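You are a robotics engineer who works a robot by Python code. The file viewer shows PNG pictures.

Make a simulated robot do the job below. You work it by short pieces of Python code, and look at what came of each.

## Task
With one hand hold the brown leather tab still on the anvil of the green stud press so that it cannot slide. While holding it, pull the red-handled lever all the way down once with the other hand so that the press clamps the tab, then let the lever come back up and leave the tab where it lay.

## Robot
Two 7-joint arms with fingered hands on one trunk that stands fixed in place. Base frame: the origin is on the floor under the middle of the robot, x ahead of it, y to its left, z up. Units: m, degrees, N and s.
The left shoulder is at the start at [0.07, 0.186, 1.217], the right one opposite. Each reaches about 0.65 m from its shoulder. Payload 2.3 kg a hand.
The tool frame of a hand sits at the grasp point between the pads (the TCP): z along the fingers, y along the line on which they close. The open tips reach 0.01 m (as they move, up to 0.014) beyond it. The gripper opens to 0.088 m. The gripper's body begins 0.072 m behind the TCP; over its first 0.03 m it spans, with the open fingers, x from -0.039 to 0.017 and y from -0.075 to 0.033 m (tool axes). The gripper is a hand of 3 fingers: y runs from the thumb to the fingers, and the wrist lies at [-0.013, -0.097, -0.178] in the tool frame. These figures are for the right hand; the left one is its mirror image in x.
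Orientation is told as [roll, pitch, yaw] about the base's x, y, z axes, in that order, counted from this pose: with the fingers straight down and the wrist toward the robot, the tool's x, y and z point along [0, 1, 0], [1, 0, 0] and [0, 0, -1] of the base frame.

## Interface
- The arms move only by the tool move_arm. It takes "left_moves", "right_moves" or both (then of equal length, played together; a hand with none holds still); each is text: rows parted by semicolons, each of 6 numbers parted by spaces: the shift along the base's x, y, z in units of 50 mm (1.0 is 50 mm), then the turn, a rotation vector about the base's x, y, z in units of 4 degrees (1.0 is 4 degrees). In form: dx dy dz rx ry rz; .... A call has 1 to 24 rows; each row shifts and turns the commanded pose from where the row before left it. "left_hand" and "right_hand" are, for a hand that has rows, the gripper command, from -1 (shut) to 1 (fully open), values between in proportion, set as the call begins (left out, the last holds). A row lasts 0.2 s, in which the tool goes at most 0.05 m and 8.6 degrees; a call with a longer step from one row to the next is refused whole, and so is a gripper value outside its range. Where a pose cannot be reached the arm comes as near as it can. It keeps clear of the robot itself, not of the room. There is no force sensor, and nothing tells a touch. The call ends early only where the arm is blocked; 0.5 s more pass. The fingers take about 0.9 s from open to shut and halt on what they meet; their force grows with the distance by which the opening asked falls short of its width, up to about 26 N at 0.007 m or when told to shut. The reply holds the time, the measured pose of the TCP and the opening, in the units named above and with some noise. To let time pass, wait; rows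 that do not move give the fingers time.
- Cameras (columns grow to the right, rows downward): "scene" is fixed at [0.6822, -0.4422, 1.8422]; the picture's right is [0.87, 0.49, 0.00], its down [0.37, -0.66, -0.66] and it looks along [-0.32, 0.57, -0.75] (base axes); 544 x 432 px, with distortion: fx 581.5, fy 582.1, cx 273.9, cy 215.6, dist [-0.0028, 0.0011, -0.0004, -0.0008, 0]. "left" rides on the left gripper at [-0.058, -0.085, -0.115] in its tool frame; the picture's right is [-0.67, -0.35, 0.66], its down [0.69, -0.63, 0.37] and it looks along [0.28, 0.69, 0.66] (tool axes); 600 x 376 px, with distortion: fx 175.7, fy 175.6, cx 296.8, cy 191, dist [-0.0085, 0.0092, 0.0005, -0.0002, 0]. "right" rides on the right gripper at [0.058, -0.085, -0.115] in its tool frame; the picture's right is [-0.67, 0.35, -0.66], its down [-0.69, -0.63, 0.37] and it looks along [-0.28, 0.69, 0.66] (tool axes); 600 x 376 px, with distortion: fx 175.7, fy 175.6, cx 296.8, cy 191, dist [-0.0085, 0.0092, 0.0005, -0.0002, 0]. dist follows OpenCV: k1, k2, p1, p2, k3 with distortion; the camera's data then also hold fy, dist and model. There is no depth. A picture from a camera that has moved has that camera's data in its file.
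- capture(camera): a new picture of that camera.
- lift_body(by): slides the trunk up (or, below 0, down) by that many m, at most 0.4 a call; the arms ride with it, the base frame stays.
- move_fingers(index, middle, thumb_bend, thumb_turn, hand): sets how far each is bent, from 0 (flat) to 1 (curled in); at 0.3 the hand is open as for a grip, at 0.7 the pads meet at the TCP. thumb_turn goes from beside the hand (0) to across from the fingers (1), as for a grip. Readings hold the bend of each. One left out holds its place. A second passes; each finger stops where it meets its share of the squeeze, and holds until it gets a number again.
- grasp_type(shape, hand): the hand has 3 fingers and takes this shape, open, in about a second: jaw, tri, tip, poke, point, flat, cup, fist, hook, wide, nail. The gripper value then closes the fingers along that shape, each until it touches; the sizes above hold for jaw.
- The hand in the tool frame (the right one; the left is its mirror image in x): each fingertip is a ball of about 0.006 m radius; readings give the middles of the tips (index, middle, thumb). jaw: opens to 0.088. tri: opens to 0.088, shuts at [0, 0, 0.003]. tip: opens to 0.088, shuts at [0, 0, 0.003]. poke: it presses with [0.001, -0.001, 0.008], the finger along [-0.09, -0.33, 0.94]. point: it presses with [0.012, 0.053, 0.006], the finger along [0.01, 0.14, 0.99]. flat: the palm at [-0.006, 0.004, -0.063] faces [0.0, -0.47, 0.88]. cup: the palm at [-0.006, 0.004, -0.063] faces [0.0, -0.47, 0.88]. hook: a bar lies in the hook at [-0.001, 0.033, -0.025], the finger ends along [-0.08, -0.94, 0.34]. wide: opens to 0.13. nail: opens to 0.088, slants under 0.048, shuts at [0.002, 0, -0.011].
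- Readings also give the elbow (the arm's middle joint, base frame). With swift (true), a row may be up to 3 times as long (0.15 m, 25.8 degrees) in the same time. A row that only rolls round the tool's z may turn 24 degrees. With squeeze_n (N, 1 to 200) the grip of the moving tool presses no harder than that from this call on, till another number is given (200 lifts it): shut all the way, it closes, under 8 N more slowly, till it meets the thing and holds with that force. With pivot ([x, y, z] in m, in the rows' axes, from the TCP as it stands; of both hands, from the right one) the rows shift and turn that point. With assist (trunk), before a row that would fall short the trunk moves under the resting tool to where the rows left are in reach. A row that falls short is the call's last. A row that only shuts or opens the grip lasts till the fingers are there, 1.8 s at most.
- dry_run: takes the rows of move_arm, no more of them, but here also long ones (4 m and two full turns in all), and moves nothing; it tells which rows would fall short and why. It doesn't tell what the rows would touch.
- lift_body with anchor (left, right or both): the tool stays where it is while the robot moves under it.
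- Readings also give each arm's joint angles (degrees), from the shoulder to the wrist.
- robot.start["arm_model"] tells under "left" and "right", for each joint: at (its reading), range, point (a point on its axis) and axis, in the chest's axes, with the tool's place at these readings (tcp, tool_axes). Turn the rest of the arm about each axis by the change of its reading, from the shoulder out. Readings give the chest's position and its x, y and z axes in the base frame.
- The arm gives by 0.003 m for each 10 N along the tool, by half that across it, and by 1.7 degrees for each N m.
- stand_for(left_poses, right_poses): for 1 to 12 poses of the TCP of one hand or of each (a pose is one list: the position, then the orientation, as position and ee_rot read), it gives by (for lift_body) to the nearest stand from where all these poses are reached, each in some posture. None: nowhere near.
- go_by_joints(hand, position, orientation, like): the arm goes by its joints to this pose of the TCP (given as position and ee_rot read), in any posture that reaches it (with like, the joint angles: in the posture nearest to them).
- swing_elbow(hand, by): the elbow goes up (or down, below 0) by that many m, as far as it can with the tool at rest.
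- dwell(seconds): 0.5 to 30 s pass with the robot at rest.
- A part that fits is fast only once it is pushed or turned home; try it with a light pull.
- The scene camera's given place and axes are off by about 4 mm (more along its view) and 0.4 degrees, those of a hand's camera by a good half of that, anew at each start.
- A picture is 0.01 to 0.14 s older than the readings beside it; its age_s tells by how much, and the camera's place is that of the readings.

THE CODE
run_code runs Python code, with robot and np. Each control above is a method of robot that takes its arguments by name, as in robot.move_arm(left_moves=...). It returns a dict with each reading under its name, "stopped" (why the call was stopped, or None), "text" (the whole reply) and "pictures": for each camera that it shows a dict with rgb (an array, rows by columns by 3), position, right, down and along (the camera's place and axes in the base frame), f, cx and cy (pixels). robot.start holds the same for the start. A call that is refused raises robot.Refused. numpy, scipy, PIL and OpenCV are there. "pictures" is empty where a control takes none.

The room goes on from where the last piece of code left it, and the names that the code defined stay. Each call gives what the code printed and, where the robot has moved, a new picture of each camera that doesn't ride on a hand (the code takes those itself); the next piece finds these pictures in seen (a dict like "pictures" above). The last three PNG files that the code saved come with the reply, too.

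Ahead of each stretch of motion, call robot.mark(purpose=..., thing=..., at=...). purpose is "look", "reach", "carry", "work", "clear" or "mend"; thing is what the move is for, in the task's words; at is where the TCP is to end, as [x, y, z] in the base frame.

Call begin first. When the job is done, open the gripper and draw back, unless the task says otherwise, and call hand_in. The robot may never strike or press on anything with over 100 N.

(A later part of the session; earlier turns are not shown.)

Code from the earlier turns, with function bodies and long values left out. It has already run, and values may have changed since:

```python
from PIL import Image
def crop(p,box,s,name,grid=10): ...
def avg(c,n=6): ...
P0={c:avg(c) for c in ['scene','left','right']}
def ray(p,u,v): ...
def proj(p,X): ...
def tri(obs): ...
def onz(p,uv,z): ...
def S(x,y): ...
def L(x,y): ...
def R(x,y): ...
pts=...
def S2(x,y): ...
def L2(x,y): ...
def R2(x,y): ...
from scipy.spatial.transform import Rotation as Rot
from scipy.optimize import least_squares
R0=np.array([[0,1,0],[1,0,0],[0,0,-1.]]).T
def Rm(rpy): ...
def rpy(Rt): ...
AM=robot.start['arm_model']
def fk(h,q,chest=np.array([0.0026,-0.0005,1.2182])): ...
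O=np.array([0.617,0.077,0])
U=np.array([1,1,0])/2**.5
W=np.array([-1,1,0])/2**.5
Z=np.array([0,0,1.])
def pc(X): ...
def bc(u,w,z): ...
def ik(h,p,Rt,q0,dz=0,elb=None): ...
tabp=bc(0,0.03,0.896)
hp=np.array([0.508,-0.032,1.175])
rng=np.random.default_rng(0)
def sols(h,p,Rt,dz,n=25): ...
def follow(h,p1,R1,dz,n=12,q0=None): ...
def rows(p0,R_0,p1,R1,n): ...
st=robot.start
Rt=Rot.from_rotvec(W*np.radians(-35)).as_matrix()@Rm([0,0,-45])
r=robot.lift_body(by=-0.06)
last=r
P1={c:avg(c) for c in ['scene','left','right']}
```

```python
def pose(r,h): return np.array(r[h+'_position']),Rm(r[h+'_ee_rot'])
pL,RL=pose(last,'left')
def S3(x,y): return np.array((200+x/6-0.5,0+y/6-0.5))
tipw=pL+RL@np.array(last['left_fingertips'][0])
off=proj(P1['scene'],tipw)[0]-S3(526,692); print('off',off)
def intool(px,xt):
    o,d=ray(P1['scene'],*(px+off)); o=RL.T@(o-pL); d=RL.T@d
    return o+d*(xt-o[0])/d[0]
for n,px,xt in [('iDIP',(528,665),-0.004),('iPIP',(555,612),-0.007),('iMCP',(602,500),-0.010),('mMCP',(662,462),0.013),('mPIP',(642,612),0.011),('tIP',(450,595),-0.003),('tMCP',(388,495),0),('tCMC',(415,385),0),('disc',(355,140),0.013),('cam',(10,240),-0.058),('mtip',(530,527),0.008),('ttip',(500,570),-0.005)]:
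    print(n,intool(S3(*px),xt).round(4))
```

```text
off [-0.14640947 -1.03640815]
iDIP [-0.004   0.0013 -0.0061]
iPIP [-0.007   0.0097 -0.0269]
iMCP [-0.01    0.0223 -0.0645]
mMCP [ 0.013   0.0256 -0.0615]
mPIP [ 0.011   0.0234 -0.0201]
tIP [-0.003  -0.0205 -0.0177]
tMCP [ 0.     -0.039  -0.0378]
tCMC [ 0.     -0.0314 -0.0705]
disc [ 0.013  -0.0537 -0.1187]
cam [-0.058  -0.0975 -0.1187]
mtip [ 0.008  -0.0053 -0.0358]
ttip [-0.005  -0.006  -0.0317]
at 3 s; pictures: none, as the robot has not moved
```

```python
def chain(a,b,ra,rb,n=5): return [(np.array(a)+(np.array(b)-np.array(a))*s,ra+(rb-ra)*s) for s in np.linspace(0,1,n)]
HL={'index':chain([-0.004,0.002,-0.008],[-0.007,0.010,-0.027],0.0065,0.008)+chain([-0.007,0.010,-0.027],[-0.011,0.024,-0.063],0.008,0.011),
'middle':chain([0.011,0.024,-0.02],[0.013,0.025,-0.062],0.009,0.011)+chain([0.011,0.024,-0.02],[0.009,0.002,-0.022],0.009,0.008),
'thumb':chain([-0.003,-0.0205,-0.018],[0,-0.036,-0.038],0.009,0.011)+chain([0,-0.034,-0.04],[0,-0.031,-0.07],0.013,0.014),
'palm':chain([-0.006,0.018,-0.068],[0.002,-0.04,-0.108],0.015,0.018)+chain([0.02,0.016,-0.068],[0.022,-0.04,-0.108],0.015,0.018),
'wrist':chain([0.013,-0.056,-0.122],[0.013,-0.097,-0.178],0.036,0.042),
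'cam':[(np.array([-0.06,-0.092,-0.121]),0.024)]}
def sbox(P,lo,hi):
    c=(np.array(lo)+hi)/2; h=(np.array(hi)-lo)/2; q=np.abs(P-c)-h
    return np.linalg.norm(np.maximum(q,0),axis=-1)+np.minimum(q.max(-1),0)
def scap(P,a,b,r):
    a=np.array(a);b=np.array(b); t=np.clip((P-a)@(b-a)/((b-a)@(b-a)),0,1)
    return np.linalg.norm(P-a-t[:,None]*(b-a),axis=1)-r
def scylw(P,u,z,w0,w1,r):
    q=np.stack([np.hypot(P[:,0]-u,P[:,2]-z)-r,np.abs(P[:,1]-(w0+w1)/2)-(w1-w0)/2],1)
    return np.linalg.norm(np.maximum(q,0),axis=-1)+np.minimum(q.max(-1),0)
def lev(a,r): a=np.radians(a); return np.array([0.0726-r*np.cos(a),0,1.066+r*np.sin(a)])
def obst(P):
    return {'plate':sbox(P,[-0.082,-0.05,0.87],[0.095,0.05,0.893]),
    'arm':sbox(P,[-0.05,-0.018,0.978],[0.06,0.018,1.01]),
    'col':sbox(P,[0.045,-0.02,0.89],[0.095,0.02,1.066]),
    'ram':np.minimum(scap(P,[-0.032,0,0.925],[-0.032,0,1.1],0.011),scap(P,[0,0,0.905],[-0.04,0,1.08],0.011)),
    'lever':np.min([scap(P,lev(a,0),lev(a,0.292),0.014) for a in (26,20,13,6,0)],0),
    'wheel':scylw(P,0.016,1.011,0.174,0.23,0.05),'motor':scylw(P,0.016,1.011,0.245,0.39,0.052),
    'gbase':sbox(P,[-0.055,0.235,0.87],[0.08,0.4,1.0])}
def clear(p,Rt,H=HL,k=4):
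    res=[]
    for n,sp in H.items():
        C=np.array([p+Rt@c for c,_ in sp]); rr=np.array([r for _,r in sp])
        for on,d in obst(pc(C)).items(): res.append((round(float((d-rr).min()),3),n,on))
    res.sort(); return res[:k]
tip=np.array([-0.0022,0,0.0038])
tc=bc(0,0.030,0.896+0.006)
for o in ([0,-19,0],[-6,-15,0],[-12,-19,10],[-10,-15,0],[-12,-12,5],[-15,-12,10],[-8,-15,-5],[-15,-8,5]):
    Rt=Rm(o); p=tc-Rt@tip
    q,pp,e=follow('left',p,Rt,-0.06)
    fa=np.array([pp[3]+(pp[5]-pp[3])*s for s in np.linspace(0,1,8)])
    print(o,clear(p,Rt,k=9),'fore',round(min(d.min() for d in obst(pc(fa)).values())-0.045,3),q.round(0),'\n')
```

```text
[0, -19, 0] [(-0.004, 'index', 'arm'), (-0.001, 'palm', 'arm'), (0.003, 'index', 'ram'), (0.007, 'palm', 'ram'), (0.011, 'middle', 'arm'), (0.014, 'index', 'plate'), (0.014, 'thumb', 'plate'), (0.018, 'middle', 'col'), (0.018, 'middle', 'ram')] fore 0.027 [  94.   11.   45.   62. -143.  -33.  105.] 

[-6, -15, 0] [(-0.003, 'index', 'arm'), (0.001, 'palm', 'arm'), (0.008, 'index', 'ram'), (0.008, 'wrist', 'wheel'), (0.012, 'palm', 'ram'), (0.013, 'middle', 'arm'), (0.014, 'middle', 'col'), (0.015, 'index', 'plate'), (0.016, 'thumb', 'plate')] fore 0.008 [  94.   13.   46.   59. -133.  -24.   97.] 

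[-12, -19, 10] [(0.006, 'index', 'arm'), (0.01, 'palm', 'arm'), (0.014, 'index', 'plate'), (0.014, 'index', 'ram'), (0.014, 'thumb', 'plate'), (0.014, 'wrist', 'wheel'), (0.018, 'middle', 'col'), (0.02, 'palm', 'ram'), (0.023, 'middle', 'plate')] fore 0.017 [  92.   15.   49.   65. -150.  -34.  119.] 

[-10, -15, 0] [(-0.004, 'wrist', 'wheel'), (0.0, 'index', 'arm'), (0.004, 'palm', 'arm'), (0.011, 'index', 'ram'), (0.014, 'middle', 'col'), (0.015, 'index', 'plate'), (0.016, 'middle', 'arm'), (0.016, 'palm', 'ram'), (0.016, 'thumb', 'plate')] fore -0.004 [  92.   16.   49.   59. -134.  -21.   97.] 

[-12, -12, 5] [(0.0, 'index', 'arm'), (0.002, 'wrist', 'wheel'), (0.004, 'palm', 'arm'), (0.012, 'index', 'ram'), (0.013, 'middle', 'col'), (0.015, 'index', 'plate'), (0.017, 'thumb', 'plate'), (0.018, 'middle', 'arm'), (0.018, 'palm', 'ram')] fore 0.002 [  94.   13.   45.   57. -123.  -21.   95.] 

[-15, -12, 10] [(0.004, 'index', 'arm'), (0.004, 'wrist', 'wheel'), (0.008, 'palm', 'arm'), (0.014, 'index', 'ram'), (0.014, 'middle', 'col'), (0.015, 'index', 'plate'), (0.017, 'thumb', 'plate'), (0.022, 'middle', 'arm'), (0.022, 'palm', 'ram')] fore 0.005 [  94.   14.   46.   59. -129.  -24.  105.] 

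[-8, -15, -5] [(-0.008, 'wrist', 'wheel'), (-0.002, 'index', 'arm'), (0.002, 'palm', 'arm'), (0.01, 'index', 'ram'), (0.012, 'middle', 'arm'), (0.013, 'middle', 'col'), (0.014, 'palm', 'ram'), (0.015, 'index', 'plate'), (0.016, 'thumb', 'plate')] fore -0.009 [  92.   16.   48.   58. -129.  -17.   88.] 

[-15, -8, 5] [(-0.004, 'wrist', 'wheel'), (0.0, 'index', 'arm'), (0.004, 'palm', 'arm'), (0.011, 'middle', 'col'), (0.013, 'index', 'ram'), (0.015, 'index', 'plate'), (0.018, 'index', 'col'), (0.018, 'middle', 'arm'), (0.018, 'palm', 'col')] fore -0.006 [ 93.  13.  45.  52. -99. -18.  74.]
at 3 s; pictures: none, as the robot has not moved
```

```python
from PIL import ImageDraw
def boxl(lo,hi):
    c=[[ (lo,hi)[i>>k&1][k] for k in range(3)] for i in range(8)]
    return [(c[i],c[j]) for i in range(8) for j in range(i) if bin(i^j).count('1')==1]
def circ(c,r,ax=2,n=16):
    e=np.eye(3)[[k for k in range(3) if k!=ax]]
    p=[np.array(c)+r*(np.cos(t)*e[0]+np.sin(t)*e[1]) for t in np.linspace(0,2*np.pi,n+1)]
    return list(zip(p[:-1],p[1:]))
def overlay(p,box,s,lines,name,off=(0,0)):
    im=Image.fromarray(p['rgb']).crop(box); im=im.resize((im.width*s,im.height*s),Image.BICUBIC); d=ImageDraw.Draw(im)
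    for a,b in lines:
        uv=proj(p,[bc(*a),bc(*b)])-off; uv=(uv-box[:2]+0.5)*s
        d.line([tuple(uv[0]),tuple(uv[1])],fill=(255,255,0))
    im.save(name)
M=boxl([-0.081,-0.049,0.878],[0.092,0.049,0.892])+boxl([-0.048,-0.015,0.985],[0.05,0.015,1.007])+boxl([0.048,-0.02,0.892],[0.088,0.02,1.06])+boxl([-0.0125,-0.042,0.896],[0.0125,0.042,0.896])+circ([-0.032,0,0.893],0.011)+circ([-0.032,0,0.92],0.01)+[(lev(25.7,0),lev(25.7,0.292))]+circ([0.016,0.176,1.011],0.046,1)+circ([0.016,0.226,1.011],0.046,1)
overlay(P1['scene'],(270,200,470,420),5,M,'a.png',(1.5,-1.0))
overlay(P1['left'],(305,85,440,265),6,M,'b.png',(0.7,0.1))
overlay(P1['right'],(60,40,280,185),6,M,'c.png',(0.3,0.4))
```

```text
at 3 s; pictures: a.png, b.png, c.png
```

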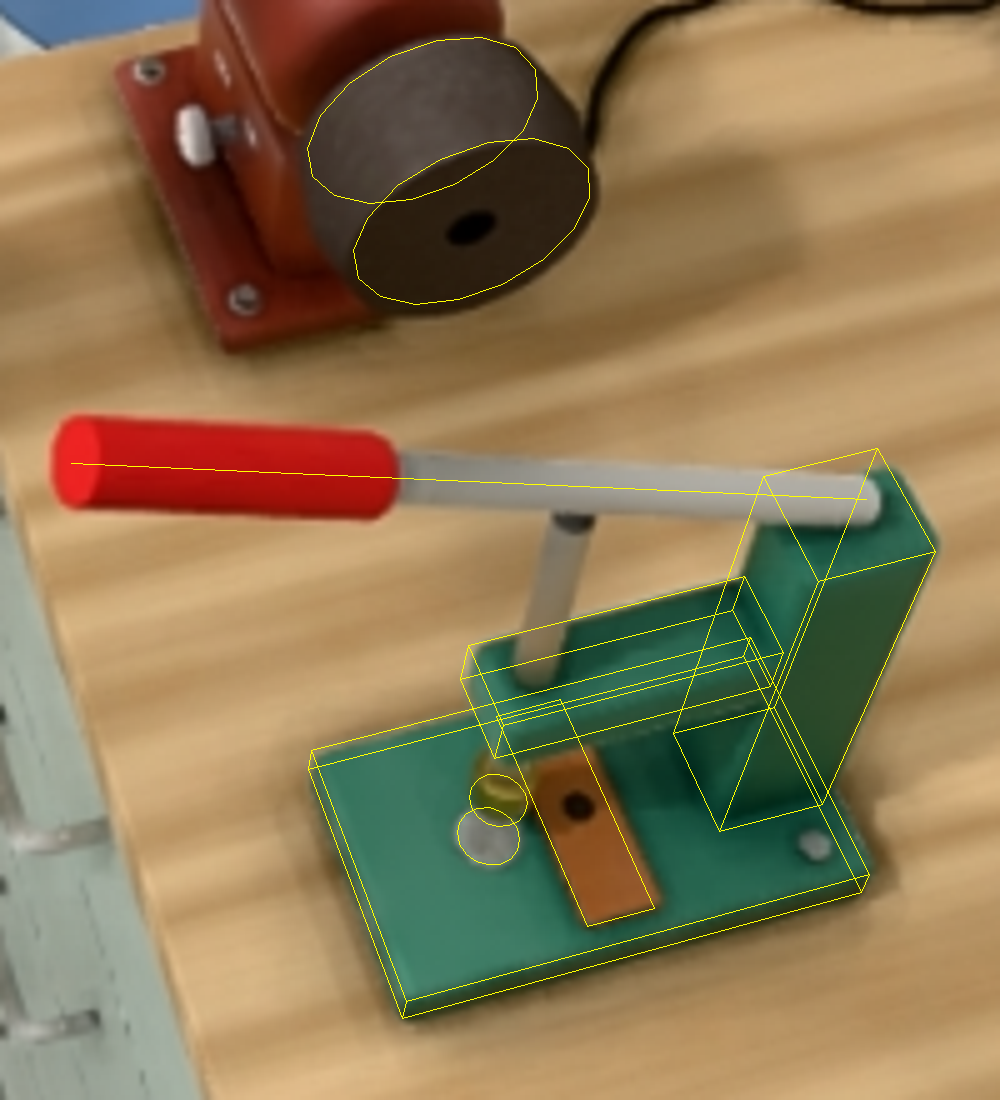

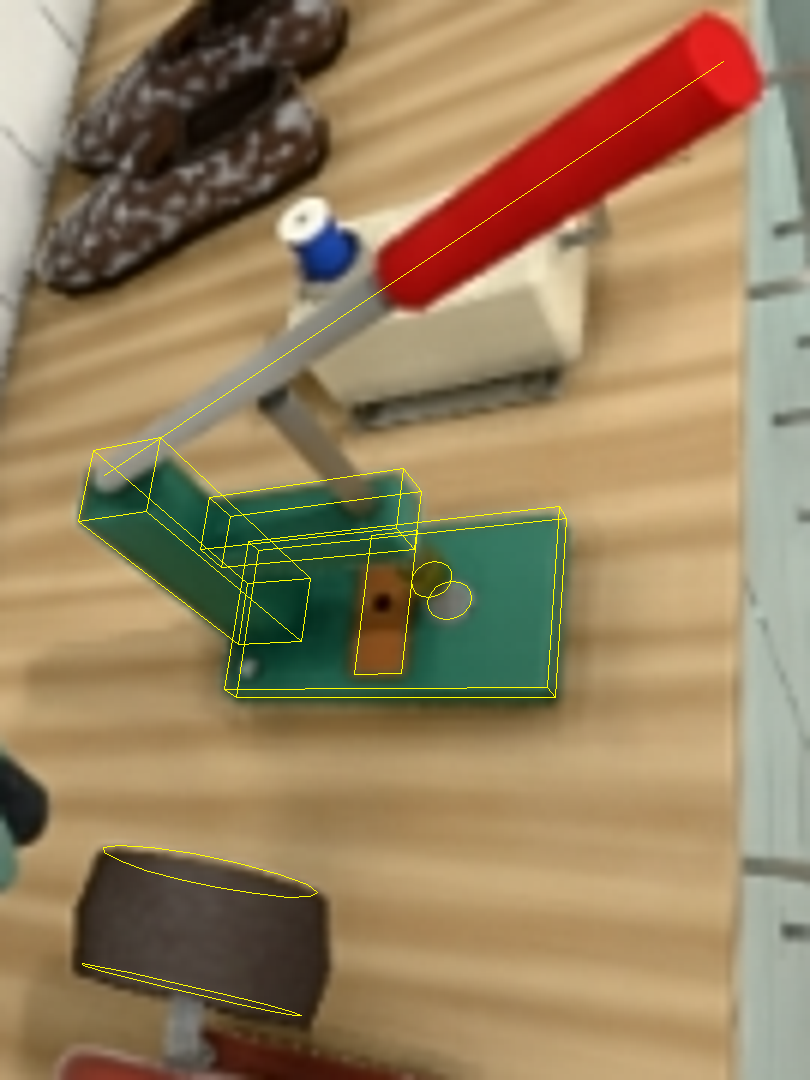

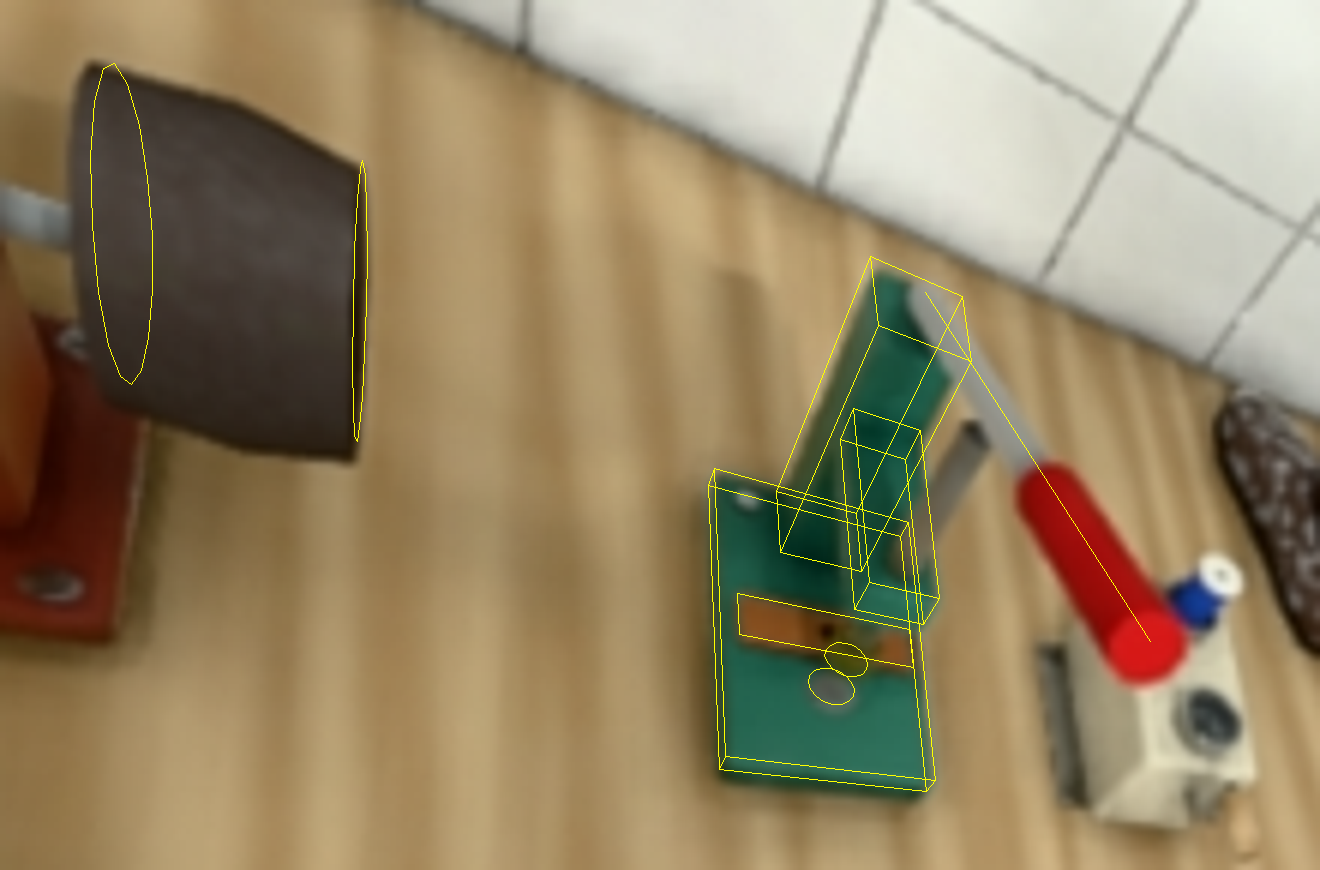

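```python
def obst(P):
    return {'plate':sbox(P,[-0.082,-0.05,0.87],[0.095,0.05,0.893]),
    'arm':sbox(P,[-0.049,-0.016,0.982],[0.06,0.016,1.008]),
    'col':sbox(P,[0.047,-0.02,0.89],[0.092,0.02,1.062]),
    'ram':np.minimum(scap(P,[-0.032,0,0.925],[-0.032,0,1.1],0.011),scap(P,[0,0,0.905],[-0.04,0,1.08],0.011)),
    'lever':np.min([scap(P,lev(a,0),lev(a,0.292),0.014) for a in (26,20,13,6,0)],0),
    'rhand':sbox(P,[-0.22,-0.05,1.07],[-0.14,0.05,1.3]),
    'wheel':scylw(P,0.014,1.011,0.174,0.232,0.052),'motor':scylw(P,0.014,1.011,0.245,0.39,0.052),
    'gbase':sbox(P,[-0.055,0.235,0.87],[0.08,0.4,1.0])}
tc=bc(0,0.031,0.896+0.006)
res=[]
for ro in range(-30,1,3):
  for pi in range(-34,-9,3):
    for ya in range(-5,41,5):
        Rt=Rm([ro,pi,ya]); p=tc-Rt@tip
        c=[x for x in clear(p,Rt,k=12) if x[2]!='plate']
        sc=min(x[0]-(0.008 if x[2] in('wheel','rhand','lever','motor') else 0) for x in c)
        f=Rt@np.array([0.09,-0.33,0.94])
        res.append((round(sc,3),-round(np.degrees(np.arccos(-f[2]))),[ro,pi,ya],c[:4]))
res.sort(key=lambda a:(-a[0],-a[1]))
for x in res[:6]: print(x)
print()
for lim in (16,20,24):
    for x in [x for x in res if -x[1]<=lim][:3]: print(x)
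```

```text
code12:20: RuntimeWarning: invalid value encountered in arccos
  res.append((round(sc,3),-round(np.degrees(np.arccos(-f[2]))),[ro,pi,ya],c[:4]))
Traceback (most recent call last):
  File "code12", line 20, in <module>
    res.append((round(sc,3),-round(np.degrees(np.arccos(-f[2]))),[ro,pi,ya],c[:4]))
                             ~~~~~^^^^^^^^^^^^^^^^^^^^^^^^^^^^^^
ValueError: cannot convert float NaN to integer
at 3 s; pictures: none, as the robot has not moved
```

```python
fd=np.array([0.09,-0.33,0.94]); fd/=np.linalg.norm(fd)
res=[]
for ro in range(-30,1,3):
  for pi in range(-34,-9,3):
    for ya in range(-5,41,5):
        Rt=Rm([ro,pi,ya]); p=tc-Rt@tip
        c=[x for x in clear(p,Rt,k=12) if x[2]!='plate']
        sc=min(x[0]-(0.008 if x[2] in('wheel','rhand','lever','motor') else 0) for x in c)
        f=Rt@fd
        res.append((round(sc,3),-round(np.degrees(np.arccos(np.clip(-f[2],-1,1)))),[ro,pi,ya],c[:4]))
res.sort(key=lambda a:(-a[0],-a[1]))
for x in res[:6]: print(x)
print()
for lim in (10,14,18):
    for x in [x for x in res if -x[1]<=lim][:3]: print(x)
```

```text
(0.019, -24, [-30, -28, 30], [(0.019, 'index', 'ram'), (0.028, 'wrist', 'wheel'), (0.031, 'middle', 'col'), (0.031, 'thumb', 'ram')])
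(0.019, -24, [-27, -34, 25], [(0.019, 'index', 'ram'), (0.029, 'wrist', 'wheel'), (0.031, 'middle', 'col'), (0.033, 'index', 'arm')])
(0.019, -25, [-30, -31, 30], [(0.019, 'index', 'ram'), (0.032, 'middle', 'col'), (0.032, 'thumb', 'ram'), (0.032, 'wrist', 'wheel')])
(0.019, -25, [-30, -31, 35], [(0.019, 'index', 'ram'), (0.029, 'thumb', 'ram'), (0.034, 'index', 'arm'), (0.034, 'middle', 'col')])
(0.019, -26, [-30, -34, 30], [(0.019, 'index', 'ram'), (0.032, 'thumb', 'ram'), (0.033, 'middle', 'col'), (0.034, 'middle', 'ram')])
(0.019, -26, [-30, -34, 35], [(0.019, 'index', 'ram'), (0.03, 'thumb', 'ram'), (0.035, 'index', 'arm'), (0.035, 'middle', 'ram')])

(0.015, -9, [-15, -22, 20], [(0.015, 'index', 'arm'), (0.016, 'index', 'ram'), (0.019, 'palm', 'arm'), (0.024, 'palm', 'ram')])
(0.015, -9, [-15, -22, 25], [(0.015, 'index', 'arm'), (0.016, 'index', 'ram'), (0.018, 'palm', 'arm'), (0.024, 'palm', 'ram')])
(0.015, -9, [-15, -22, 30], [(0.015, 'index', 'arm'), (0.015, 'index', 'ram'), (0.018, 'palm', 'arm'), (0.023, 'palm', 'ram')])
(0.017, -14, [-18, -28, 20], [(0.017, 'index', 'ram'), (0.021, 'index', 'arm'), (0.025, 'palm', 'arm'), (0.026, 'wrist', 'wheel')])
(0.017, -14, [-18, -28, 25], [(0.017, 'index', 'ram'), (0.021, 'index', 'arm'), (0.025, 'palm', 'arm'), (0.028, 'palm', 'ram')])
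(0.016, -11, [-15, -25, 20], [(0.016, 'index', 'arm'), (0.016, 'index', 'ram'), (0.02, 'palm', 'arm'), (0.025, 'palm', 'ram')])
(0.017, -14, [-18, -28, 20], [(0.017, 'index', 'ram'), (0.021, 'index', 'arm'), (0.025, 'palm', 'arm'), (0.026, 'wrist', 'wheel')])
(0.017, -14, [-18, -28, 25], [(0.017, 'index', 'ram'), (0.021, 'index', 'arm'), (0.025, 'palm', 'arm'), (0.028, 'palm', 'ram')])
(0.017, -15, [-21, -25, 25], [(0.017, 'index', 'ram'), (0.022, 'index', 'arm'), (0.026, 'palm', 'arm'), (0.028, 'middle', 'col')])
at 3 s; pictures: none, as the robot has not moved
```

```python
from scipy.spatial.transform import Slerp
def bez(ctrl,s):
    c=[np.array(x,float) for x in ctrl]
    while len(c)>1: c=[a+(b-a)*s for a,b in zip(c[:-1],c[1:])]
    return c[0]
def path(ctrl,Ra,Rb,n,rot_end=1.0):
    rv=Rot.from_matrix(Rb@Ra.T).as_rotvec(); out=[]
    for t in np.linspace(0,1,n+1):
        s=0.5*t+0.5*(3*t*t-2*t**3)
        a=min(1,s/rot_end)
        out.append((bez(ctrl,s),Rot.from_rotvec(rv*a).as_matrix()@Ra))
    return out
def torows(ps):
    o=[]
    for (p,Ra),(q,Rb) in zip(ps[:-1],ps[1:]):
        o.append(' '.join('%.4f'%x for x in list((q-p)/0.05)+list(np.degrees(Rot.from_matrix(Rb@Ra.T).as_rotvec())/4)))
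    return '; '.join(o)
RLh=Rm([-16,-24,23])
pL,RL=pose(last,'left'); pR,RR=pose(last,'right')
hov=bc(0,0.035,0.896+0.006+0.022)-RLh@tip
PL=path([pL,bc(-0.05,0.13,1.12),bc(-0.01,0.06,0.98),hov],RL,RLh,16,0.8)
q=np.array(last['left_joint angles'])
for p,Rt in PL:
    q,pp,e=ik('left',p,Rt,q,-0.06)
    print(pc(p).round(3),clear(p,Rt,k=2),q.round(0),pp[3].round(2))
print(clear(tc-RLh@tip,RLh,k=8))
RRg=Rot.from_rotvec(W*np.radians(-25)).as_matrix()@Rm([0,0,-45])
gp=bc(*lev(25.7,0.25))
pre=gp-RRg[:,2]*0.045
PR=path([pR,bc(-0.24,0.01,1.29),pre],RR,RRg,16,0.85)
print(pre,pc(pre))
print(robot.dry_run(left_moves=torows(PL),right_moves=torows(PR))['text'])
# whole right-hand job
arc=[(bc(*lev(a,0.25)),Rot.from_rotvec(W*np.radians(-(a-25.7))).as_matrix()@RRg) for a in (25.7,20,15,10,5,0,-5)]
print([np.round(x[1][:,2]@U,2) for x in arc])
arc2=[(x[0],RRg) for x in arc]
print(robot.dry_run(right_moves=torows(PR+arc))['text'])
print(robot.dry_run(right_moves=torows(PR+arc2))['text'])
```

```text
[-0.124  0.221  1.31 ] [(0.154, 'index', 'rhand'), (0.159, 'palm', 'rhand')] [163.  25.  61.  68. -56. -92.  35.] [0.14 0.26 1.36]
[-0.116  0.211  1.289] [(0.14, 'index', 'rhand'), (0.145, 'palm', 'rhand')] [162.  28.  60.  76. -58. -86.  40.] [0.14 0.27 1.36]
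[-0.106  0.198  1.263] [(0.126, 'index', 'rhand'), (0.13, 'palm', 'rhand')] [161.  30.  58.  83. -61. -79.  45.] [0.15 0.28 1.35]
[-0.095  0.184  1.233] [(0.116, 'index', 'rhand'), (0.119, 'palm', 'rhand')] [159.  31.  55.  90. -66. -72.  52.] [0.16 0.29 1.34]
[-0.083  0.168  1.201] [(0.11, 'index', 'rhand'), (0.112, 'palm', 'rhand')] [156.  32.  52.  96. -73. -64.  60.] [0.17 0.29 1.34]
[-0.071  0.152  1.167] [(0.105, 'index', 'rhand'), (0.106, 'cam', 'rhand')] [152.  31.  48. 101. -81. -57.  69.] [0.18 0.29 1.33]
[-0.059  0.135  1.132] [(0.09, 'cam', 'rhand'), (0.1, 'index', 'wheel')] [147.  29.  45. 103. -92. -51.  81.] [0.19 0.28 1.32]
[-0.048  0.119  1.099] [(0.075, 'cam', 'rhand'), (0.075, 'middle', 'wheel')] [ 141.   27.   44.  104. -105.  -48.   94.] [0.21 0.28 1.31]
[-0.038  0.104  1.067] [(0.06, 'cam', 'rhand'), (0.062, 'middle', 'wheel')] [ 133.   26.   43.  103. -117.  -48.  106.] [0.24 0.27 1.29]
[-0.029  0.09   1.038] [(0.046, 'cam', 'rhand'), (0.055, 'palm', 'wheel')] [ 125.   24.   43.  100. -128.  -49.  116.] [0.25 0.26 1.27]
[-0.021  0.077  1.012] [(0.033, 'cam', 'rhand'), (0.042, 'palm', 'wheel')] [ 118.   22.   44.   96. -137.  -51.  124.] [0.27 0.25 1.25]
[-0.015  0.066  0.989] [(0.022, 'cam', 'rhand'), (0.035, 'palm', 'wheel')] [ 112.   19.   44.   92. -143.  -53.  130.] [0.28 0.25 1.23]
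[-0.01   0.057  0.97 ] [(0.016, 'cam', 'rhand'), (0.029, 'wrist', 'wheel')] [ 106.   17.   44.   87. -149.  -54.  135.] [0.29 0.24 1.21]
[-0.006  0.05   0.954] [(0.019, 'cam', 'rhand'), (0.027, 'wrist', 'wheel')] [ 103.   15.   44.   82. -150.  -53.  136.] [0.29 0.23 1.19]
[-0.003  0.045  0.942] [(0.023, 'index', 'arm'), (0.026, 'cam', 'rhand')] [ 100.   14.   44.   78. -151.  -52.  136.] [0.29 0.22 1.18]
[-0.001  0.041  0.933] [(0.02, 'index', 'arm'), (0.023, 'index', 'ram')] [  98.   12.   44.   75. -151.  -50.  136.] [0.3  0.22 1.17]
[0.    0.038 0.927] [(0.018, 'index', 'arm'), (0.02, 'index', 'ram')] [  96.   11.   44.   73. -152.  -50.  136.] [0.3  0.22 1.17]
[(0.011, 'thumb', 'plate'), (0.014, 'index', 'plate'), (0.016, 'index', 'ram'), (0.017, 'index', 'arm'), (0.021, 'palm', 'arm'), (0.022, 'middle', 'plate'), (0.026, 'palm', 'ram'), (0.027, 'middle', 'col')]
[ 0.4955989  -0.0444011   1.21519862] [-1.71687077e-01 -3.17073526e-18  1.21519862e+00]
every row is in reach
left fingertips at the last pose, as now bent (base frame): [[0.591, 0.103, 0.925], [0.565, 0.115, 0.959], [0.572, 0.102, 0.957]]
right fingertips at the last pose, as now bent (base frame): [[0.533, -0.075, 1.216], [0.525, -0.085, 1.209], [0.46, -0.009, 1.215]]
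[np.float64(0.42), np.float64(0.33), np.float64(0.25), np.float64(0.16), np.float64(0.07), np.float64(-0.01), np.float64(-0.1)]
every row is in reach
right fingertips at the last pose, as now bent (base frame): [[0.529, -0.079, 1.042], [0.52, -0.089, 1.043], [0.456, -0.012, 1.044]]
every row is in reach
right fingertips at the last pose, as now bent (base frame): [[0.53, -0.078, 1.045], [0.522, -0.088, 1.038], [0.456, -0.012, 1.044]]
at 3 s; pictures: scene
```

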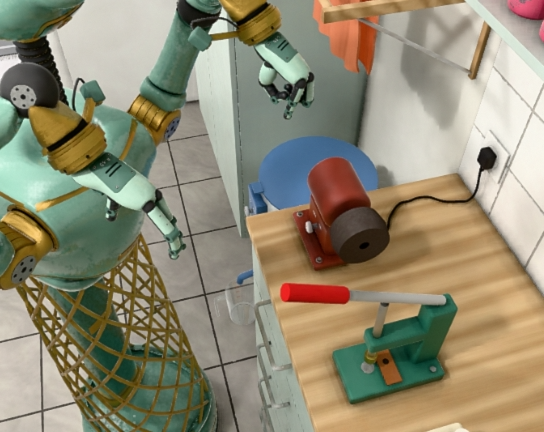

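```python
robot.mark(purpose="reach",thing="brown leather tab",at=[float(x) for x in hov])
r=robot.move_arm(left_moves=torows(PL),right_moves=torows(PR))
print(r['text']); last=r
cmdL=(hov.copy(),RLh.copy()); cmdR=(pre.copy(),RRg.copy())
print('L err',pose(r,'left')[0]-hov,'R err',pose(r,'right')[0]-pre)
P2={c:avg(c) for c in ['scene','left','right']}
crop(P2['scene'],(250,220,470,420),5,'a.png')
Image.fromarray(P2['left']['rgb']).resize((1200,752),Image.LANCZOS).save('b.png')
Image.fromarray(P2['right']['rgb']).resize((1200,752),Image.LANCZOS).save('c.png')
```

```text
time: 7.1
left_position: [0.5877, 0.1048, 0.9264]
left_ee_rot: [-15.9, -23.9, 23.0]
left_opening: 0.0
left_shape: poke
left_bend: [0.71, 0.93, 1.0, 1.0]
left_fingertips: [[-0.0022, 0.0, 0.0038], [0.0081, -0.0024, -0.0394], [-0.0047, -0.0033, -0.0348]]
left_joint angles: [99.2, 11.0, 41.4, 77.1, -151.3, -51.6, 139.9]
left_elbow: [0.2976, 0.2147, 1.1751]
right_position: [0.497, -0.0445, 1.2156]
right_ee_rot: [24.9, -0.2, -45.0]
right_opening: 0.0878
right_shape: jaw
right_bend: [0.3, 0.3, 0.3, 0.97]
right_fingertips: [[0.0048, 0.0483, 0.0019], [-0.0092, 0.0501, 0.0024], [0.0002, -0.0504, 0.0009]]
right_joint angles: [146.0, 4.1, 55.3, 68.1, -69.6, -74.2, 105.3]
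right_elbow: [0.2065, -0.1817, 1.343]
left joints allow a turn about the tool's z of: [10.0, -60.0]
right joints allow a turn about the tool's z of: [20.0, -130.0]
trunk travel left (down, up): [-0.715, 0.125]
chest position: [0.0078, -0.0003, 1.1571]
chest axes: [[1.0, 0.0, -0.0059], [0.0, 1.0, -0.0004], [0.0059, 0.0004, 1.0]]
L err [-0.00217512  0.00062459 -0.00038302] R err [ 1.40109647e-03 -9.89035342e-05  4.01378436e-04]
at 7 s; pictures: scene, a.png, b.png, c.png
```

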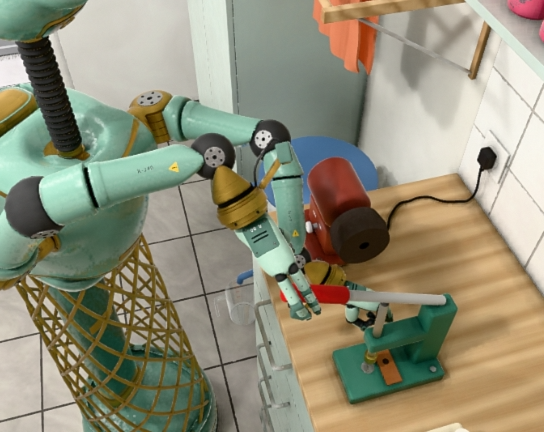

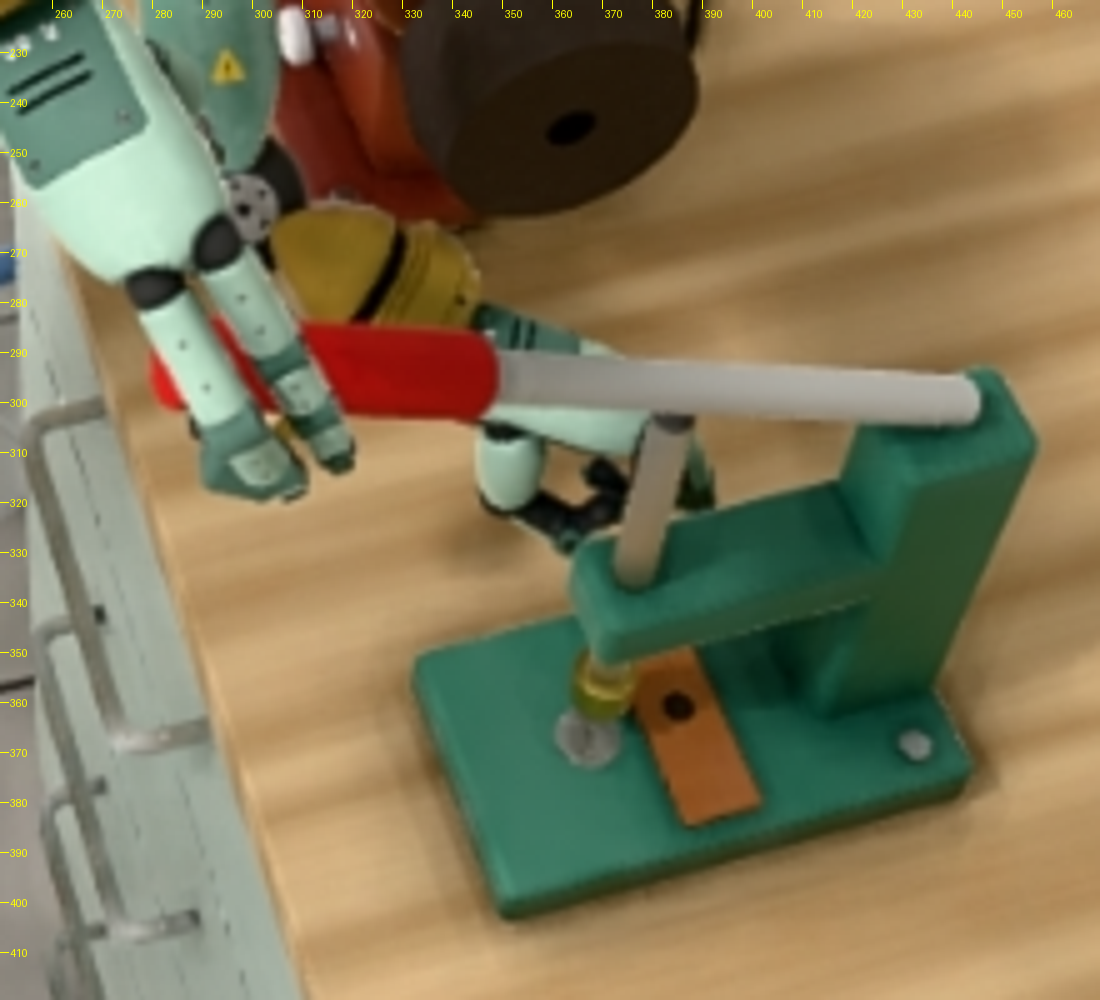

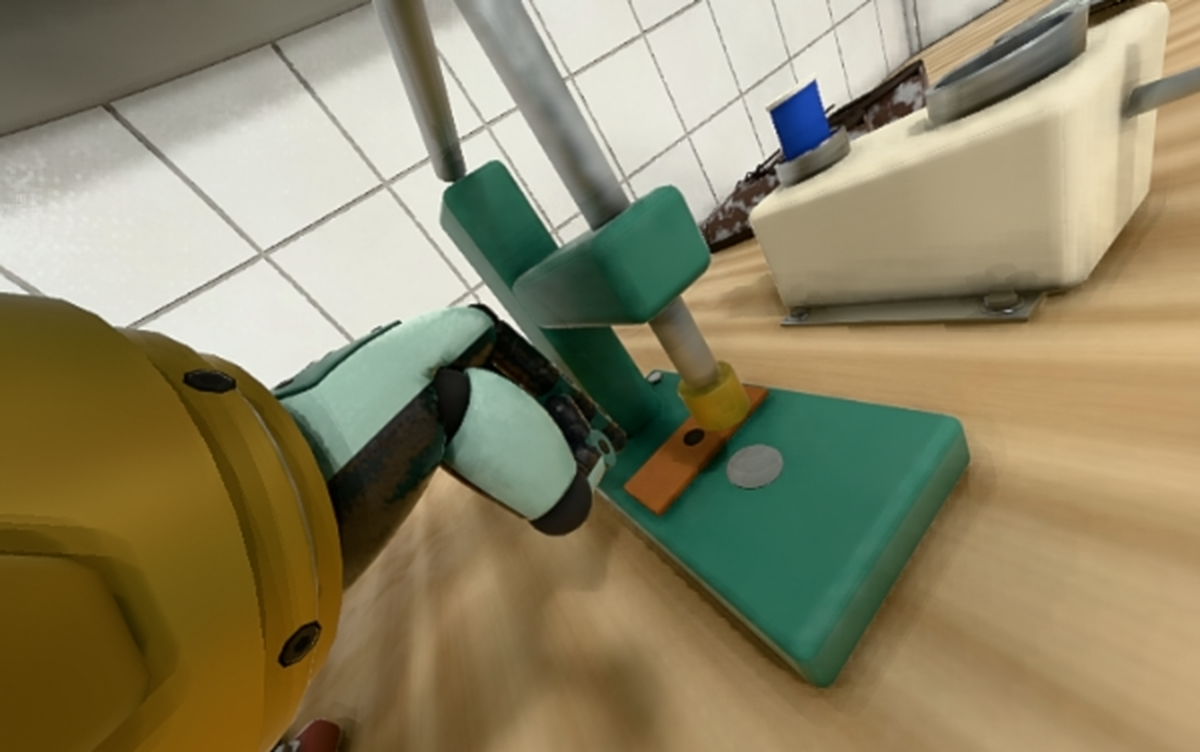

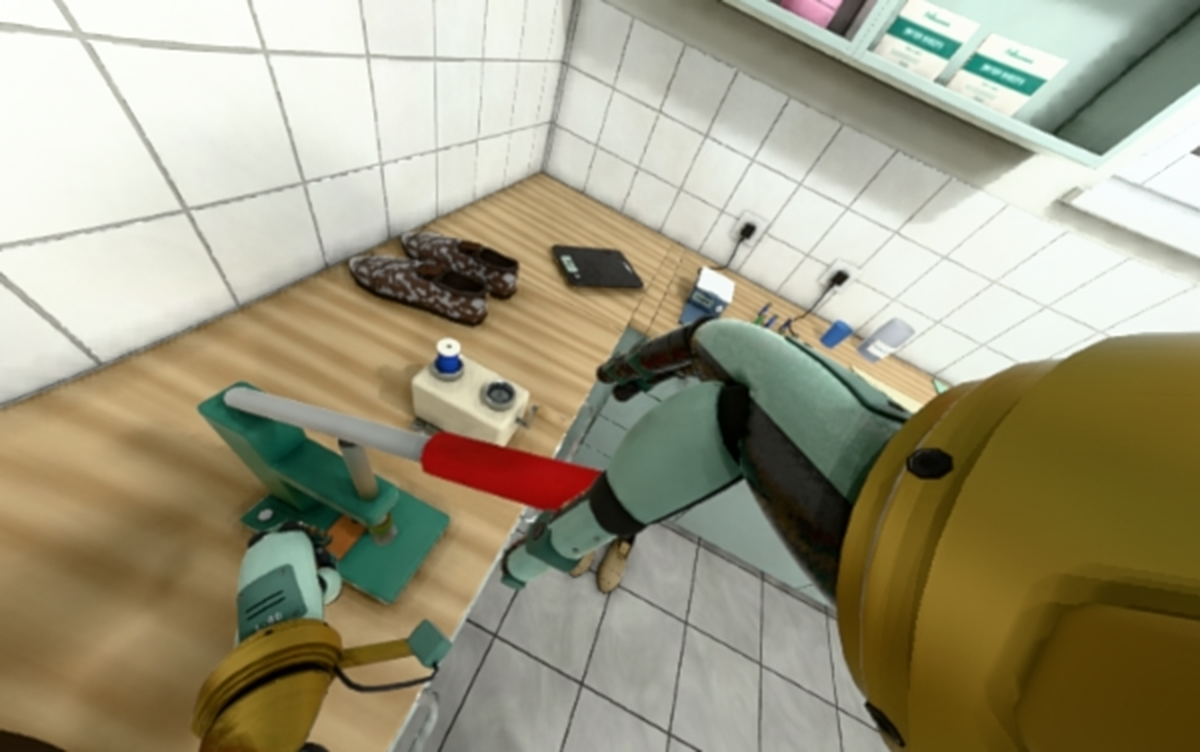

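```python
crop(P2['left'],(290,165,410,270),10,'a.png')
crop(P2['right'],(90,180,310,330),5,'b.png')
overlay(P2['left'],(200,60,500,360),4,M,'c.png')
print({k:v for k,v in P2['left'].items() if k!='rgb'})
```

```text
{'position': array([0.4784, 0.0301, 1.0076]), 'right': array([ 0.1988, -0.8105, -0.551 ]), 'down': array([-0.5477,  0.3743, -0.7483]), 'along': array([ 0.8127,  0.4505, -0.3695]), 'f': 175.7, 'cx': 296.8, 'cy': 191.0, 'fy': 175.6, 'dist': array([-0.0085,  0.0092,  0.0005, -0.0002,  0.    ]), 'model': 'radial', 'age_s': 0.041}
at 7 s; pictures: a.png, b.png, c.png
```

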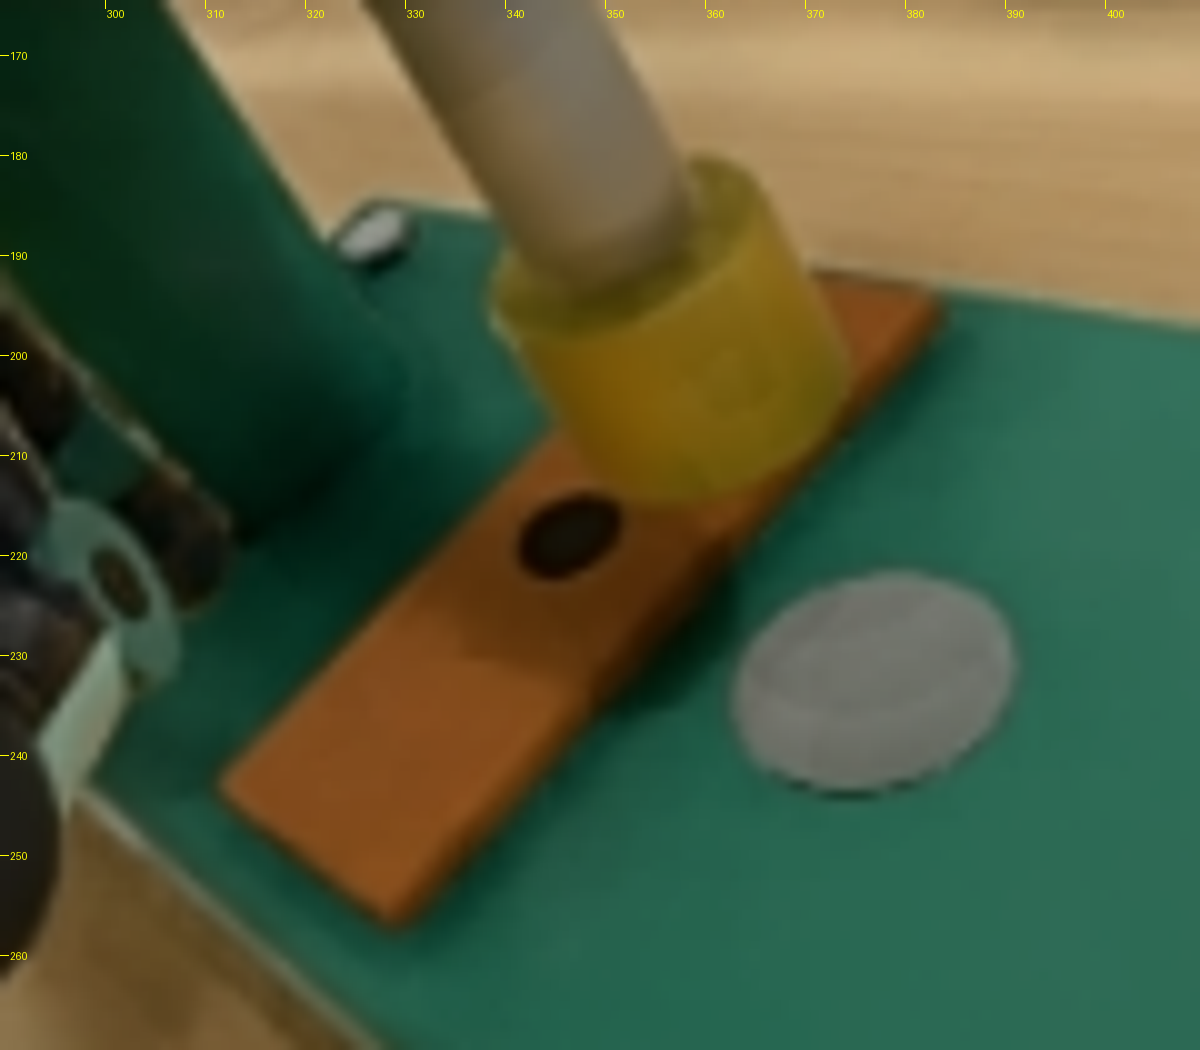

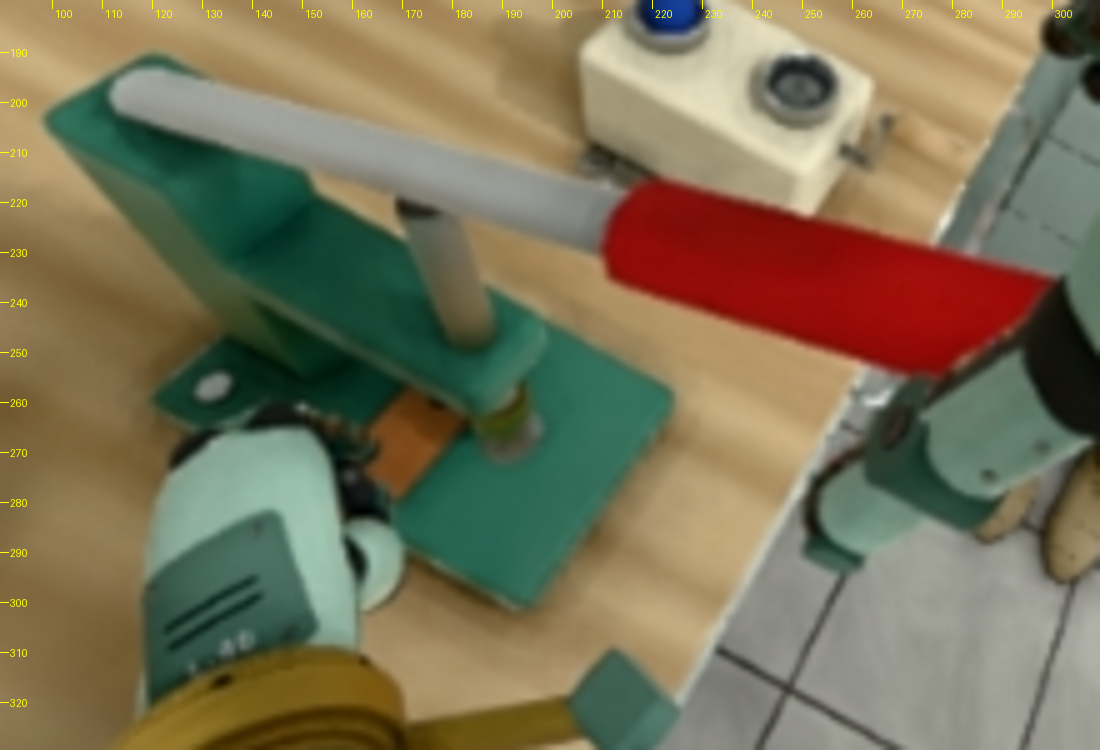

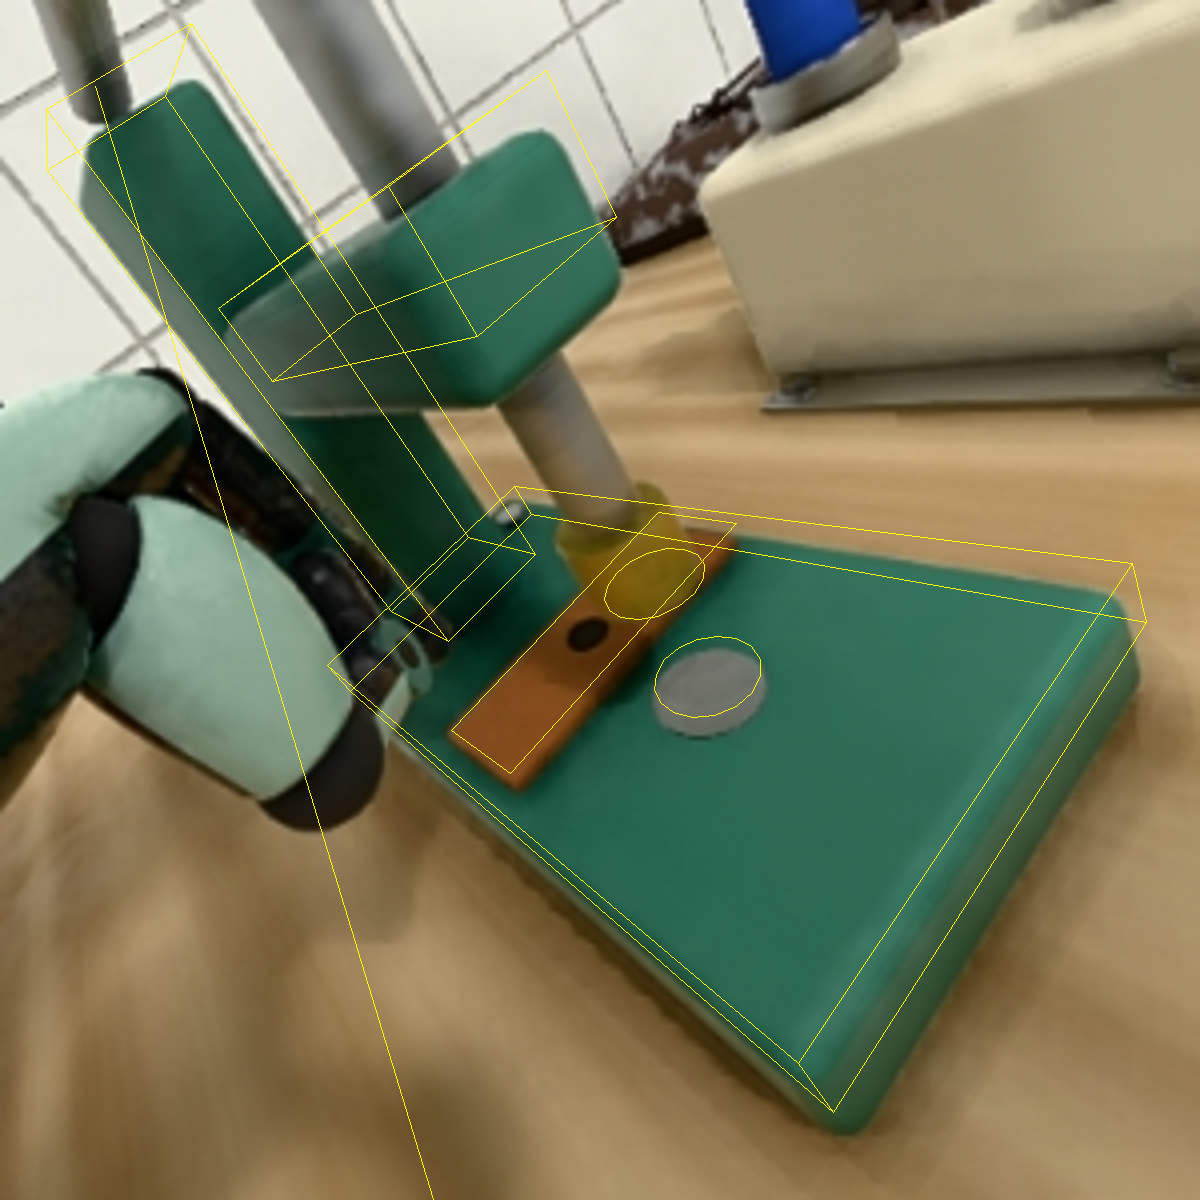

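```python
def A(x,y): return (290+x/10-0.5,165+y/10-0.5)
def B(x,y): return (90+x/5-0.5,180+y/5-0.5)
def Cc(x,y): return (200+x/4-0.5,60+y/4-0.5)
def L1(x,y): return (305+x/6-0.5,85+y/6-0.5)
def R1(x,y): return (60+x/6-0.5,40+y/6-0.5)
V={'s':('scene',P0['scene']),'l0':('left',P0['left']),'r0':('right',P0['right']),'l1':('left',P1['left']),'r1':('right',P1['right']),'l2':('left',P2['left']),'r2':('right',P2['right'])}
ob={'hole':{'s':S(693,548),'l0':L(443,696),'r0':R(297,580),'l1':L1(382,602),'r1':R1(826,632),'l2':A(569,537)},
'disc':{'s':S(585,585),'l0':L(530,698),'r0':R(302,667),'l1':L1(451,603),'r1':R1(834,692),'l2':A(873,682),'r2':B(510,436)},
'screwL':{'l0':L(270,775),'r0':R(181,395),'l1':L1(249,668),'r1':R1(745,499),'r2':B(212,386)},
'screwR':{'s':S(978,593),'l2':A(370,232)},
'tabLF':{'l0':L(472,787),'r0':R(168,600),'l2':A(396,912),'r2':B(397,498)},
'tabLB':{'l0':L(402,785),'r0':R(171,535),'l2':A(216,783)},
'tabRF':{'s':S(704,690),'r0':R(414,637),'l2':A(938,292)},
'hend':{'s':S(92,134),'l0':L(895,133),'r0':R(688,662),'l1':L1(720,62),'r1':R1(1146,649)},
'pivot':{'s':S(1036,180),'l0':L(108,547),'r0':R(421,135),'r2':B(134,93)},
'dial':{'l0':L(562,218),'r0':R(838,697),'r1':R1(1210,718),'r2':B(797,87)},
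'spool':{'l0':L(343,217),'r0':R(855,492),'l1':L1(302,219),'r1':R1(1220,575),'r2':(448/2-0.5,346/2-0.5)},
'gscrew':{'s':S2(533,720),'l0':L2(490,339),'r0':R2(438,727),'r1':R1(50,584)},
}
def adj(p,d):
    Rc=np.stack([p['right'],p['down'],p['along']],1)
    u_,_,vt=np.linalg.svd(Rc); Rc=u_@vt
    Rn=Rc@Rot.from_rotvec(d[3:]).as_matrix(); q=dict(p)
    q['position']=p['position']+Rc@d[:3]; q['right'],q['down'],q['along']=Rn.T
    return q
names=list(ob); X0=np.array([tri([(V[k][1],uv) for k,uv in ob[n].items()])[0] for n in names])
cams=['scene','left','right']; sg={'scene':[.004,.004,.006]+[.007]*3,'left':[.0022]*3+[.004]*3,'right':[.0022]*3+[.004]*3}
pL2,RL2=pose(last,'left'); tipw=pL2+RL2@tip
print('tip proj',proj(P2['left'],tipw),A(178,565))
vk=list(V)
def f(x):
    D={c:x[6*i:6*i+6] for i,c in enumerate(cams)}; E=x[18:18+6*len(vk)].reshape(-1,6); X=x[18+6*len(vk):].reshape(-1,3)
    PV={k:adj(V[k][1],D[V[k][0]]+E[i]) for i,k in enumerate(vk)}
    r=[D[c]/sg[c] for c in cams]+[(E/([.0005]*3+[.0015]*3)).ravel()]
    for n,Xn in zip(names,X):
        for k,uv in ob[n].items(): r.append((proj(PV[k],Xn)[0]-uv)/0.4)
    return np.concatenate(r)
s=least_squares(f,np.concatenate([np.zeros(18+6*len(vk)),X0.ravel()]),x_scale=0.003)
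X=s.x[18+6*len(vk):].reshape(-1,3); cov=np.linalg.inv(s.jac.T@s.jac); sd=np.sqrt(np.diag(cov))[18+6*len(vk):].reshape(-1,3)
print(s.cost); DC={c:s.x[6*i:6*i+6] for i,c in enumerate(cams)}; print({c:DC[c].round(4) for c in cams})
for n,Xn,e in zip(names,X,sd): print(n,Xn.round(4),pc(Xn).round(4),e.round(4))
print('tip now',pc(tipw).round(4),proj(adj(P2['left'],DC['left']),tipw))
```

```text
tip proj [[308.06423791 223.69567478]] (307.3, 221.0)
18.933570373632037
{'scene': array([-0.0021,  0.0002, -0.004 ,  0.001 ,  0.0045, -0.0005]), 'left': array([ 0.0015,  0.0002,  0.0028, -0.0027,  0.003 ,  0.0001]), 'right': array([ 0.0016, -0.001 , -0.0003, -0.0019, -0.0016, -0.0032])}
hole [0.6192 0.0795 0.892 ] [3.30e-03 2.00e-04 8.92e-01] [0.0017 0.0015 0.0023]
disc [0.5953 0.0551 0.887 ] [-3.08e-02 -1.00e-04  8.87e-01] [0.0016 0.0014 0.0025]
screwL [0.648  0.1586 0.8901] [0.0796 0.0358 0.8901] [0.0028 0.0021 0.0046]
screwR [0.6982 0.1077 0.8911] [ 0.0791 -0.0357  0.8911] [0.002  0.0016 0.0022]
tabLF [0.5801 0.0971 0.8907] [-0.0118  0.0403  0.8907] [0.0017 0.0017 0.0026]
tabLB [0.5992 0.1177 0.8924] [0.0162 0.0413 0.8924] [0.002  0.0019 0.0026]
tabRF [0.6388 0.0398 0.8908] [-0.0109 -0.0417  0.8908] [0.0017 0.0013 0.0022]
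hend [ 0.483  -0.0571  1.1905] [-1.8960e-01 -1.0000e-04  1.1905e+00] [0.0012 0.0011 0.0018]
pivot [0.6692 0.1304 1.0616] [7.4700e-02 9.0000e-04 1.0616e+00] [0.0017 0.0016 0.0021]
dial [ 0.714  -0.092   0.9583] [-0.0509 -0.1881  0.9583] [0.0038 0.0015 0.0047]
spool [ 0.7726 -0.0367  0.9943] [ 0.0296 -0.1904  0.9943] [0.0045 0.0014 0.0044]
gscrew [0.4122 0.2298 0.883 ] [-0.0368  0.2529  0.883 ] [0.0016 0.0023 0.0036]
tip now [-0.0011  0.037   0.9236] [[306.04378771 223.61892692]]
at 7 s; pictures: none, as the robot has not moved
```

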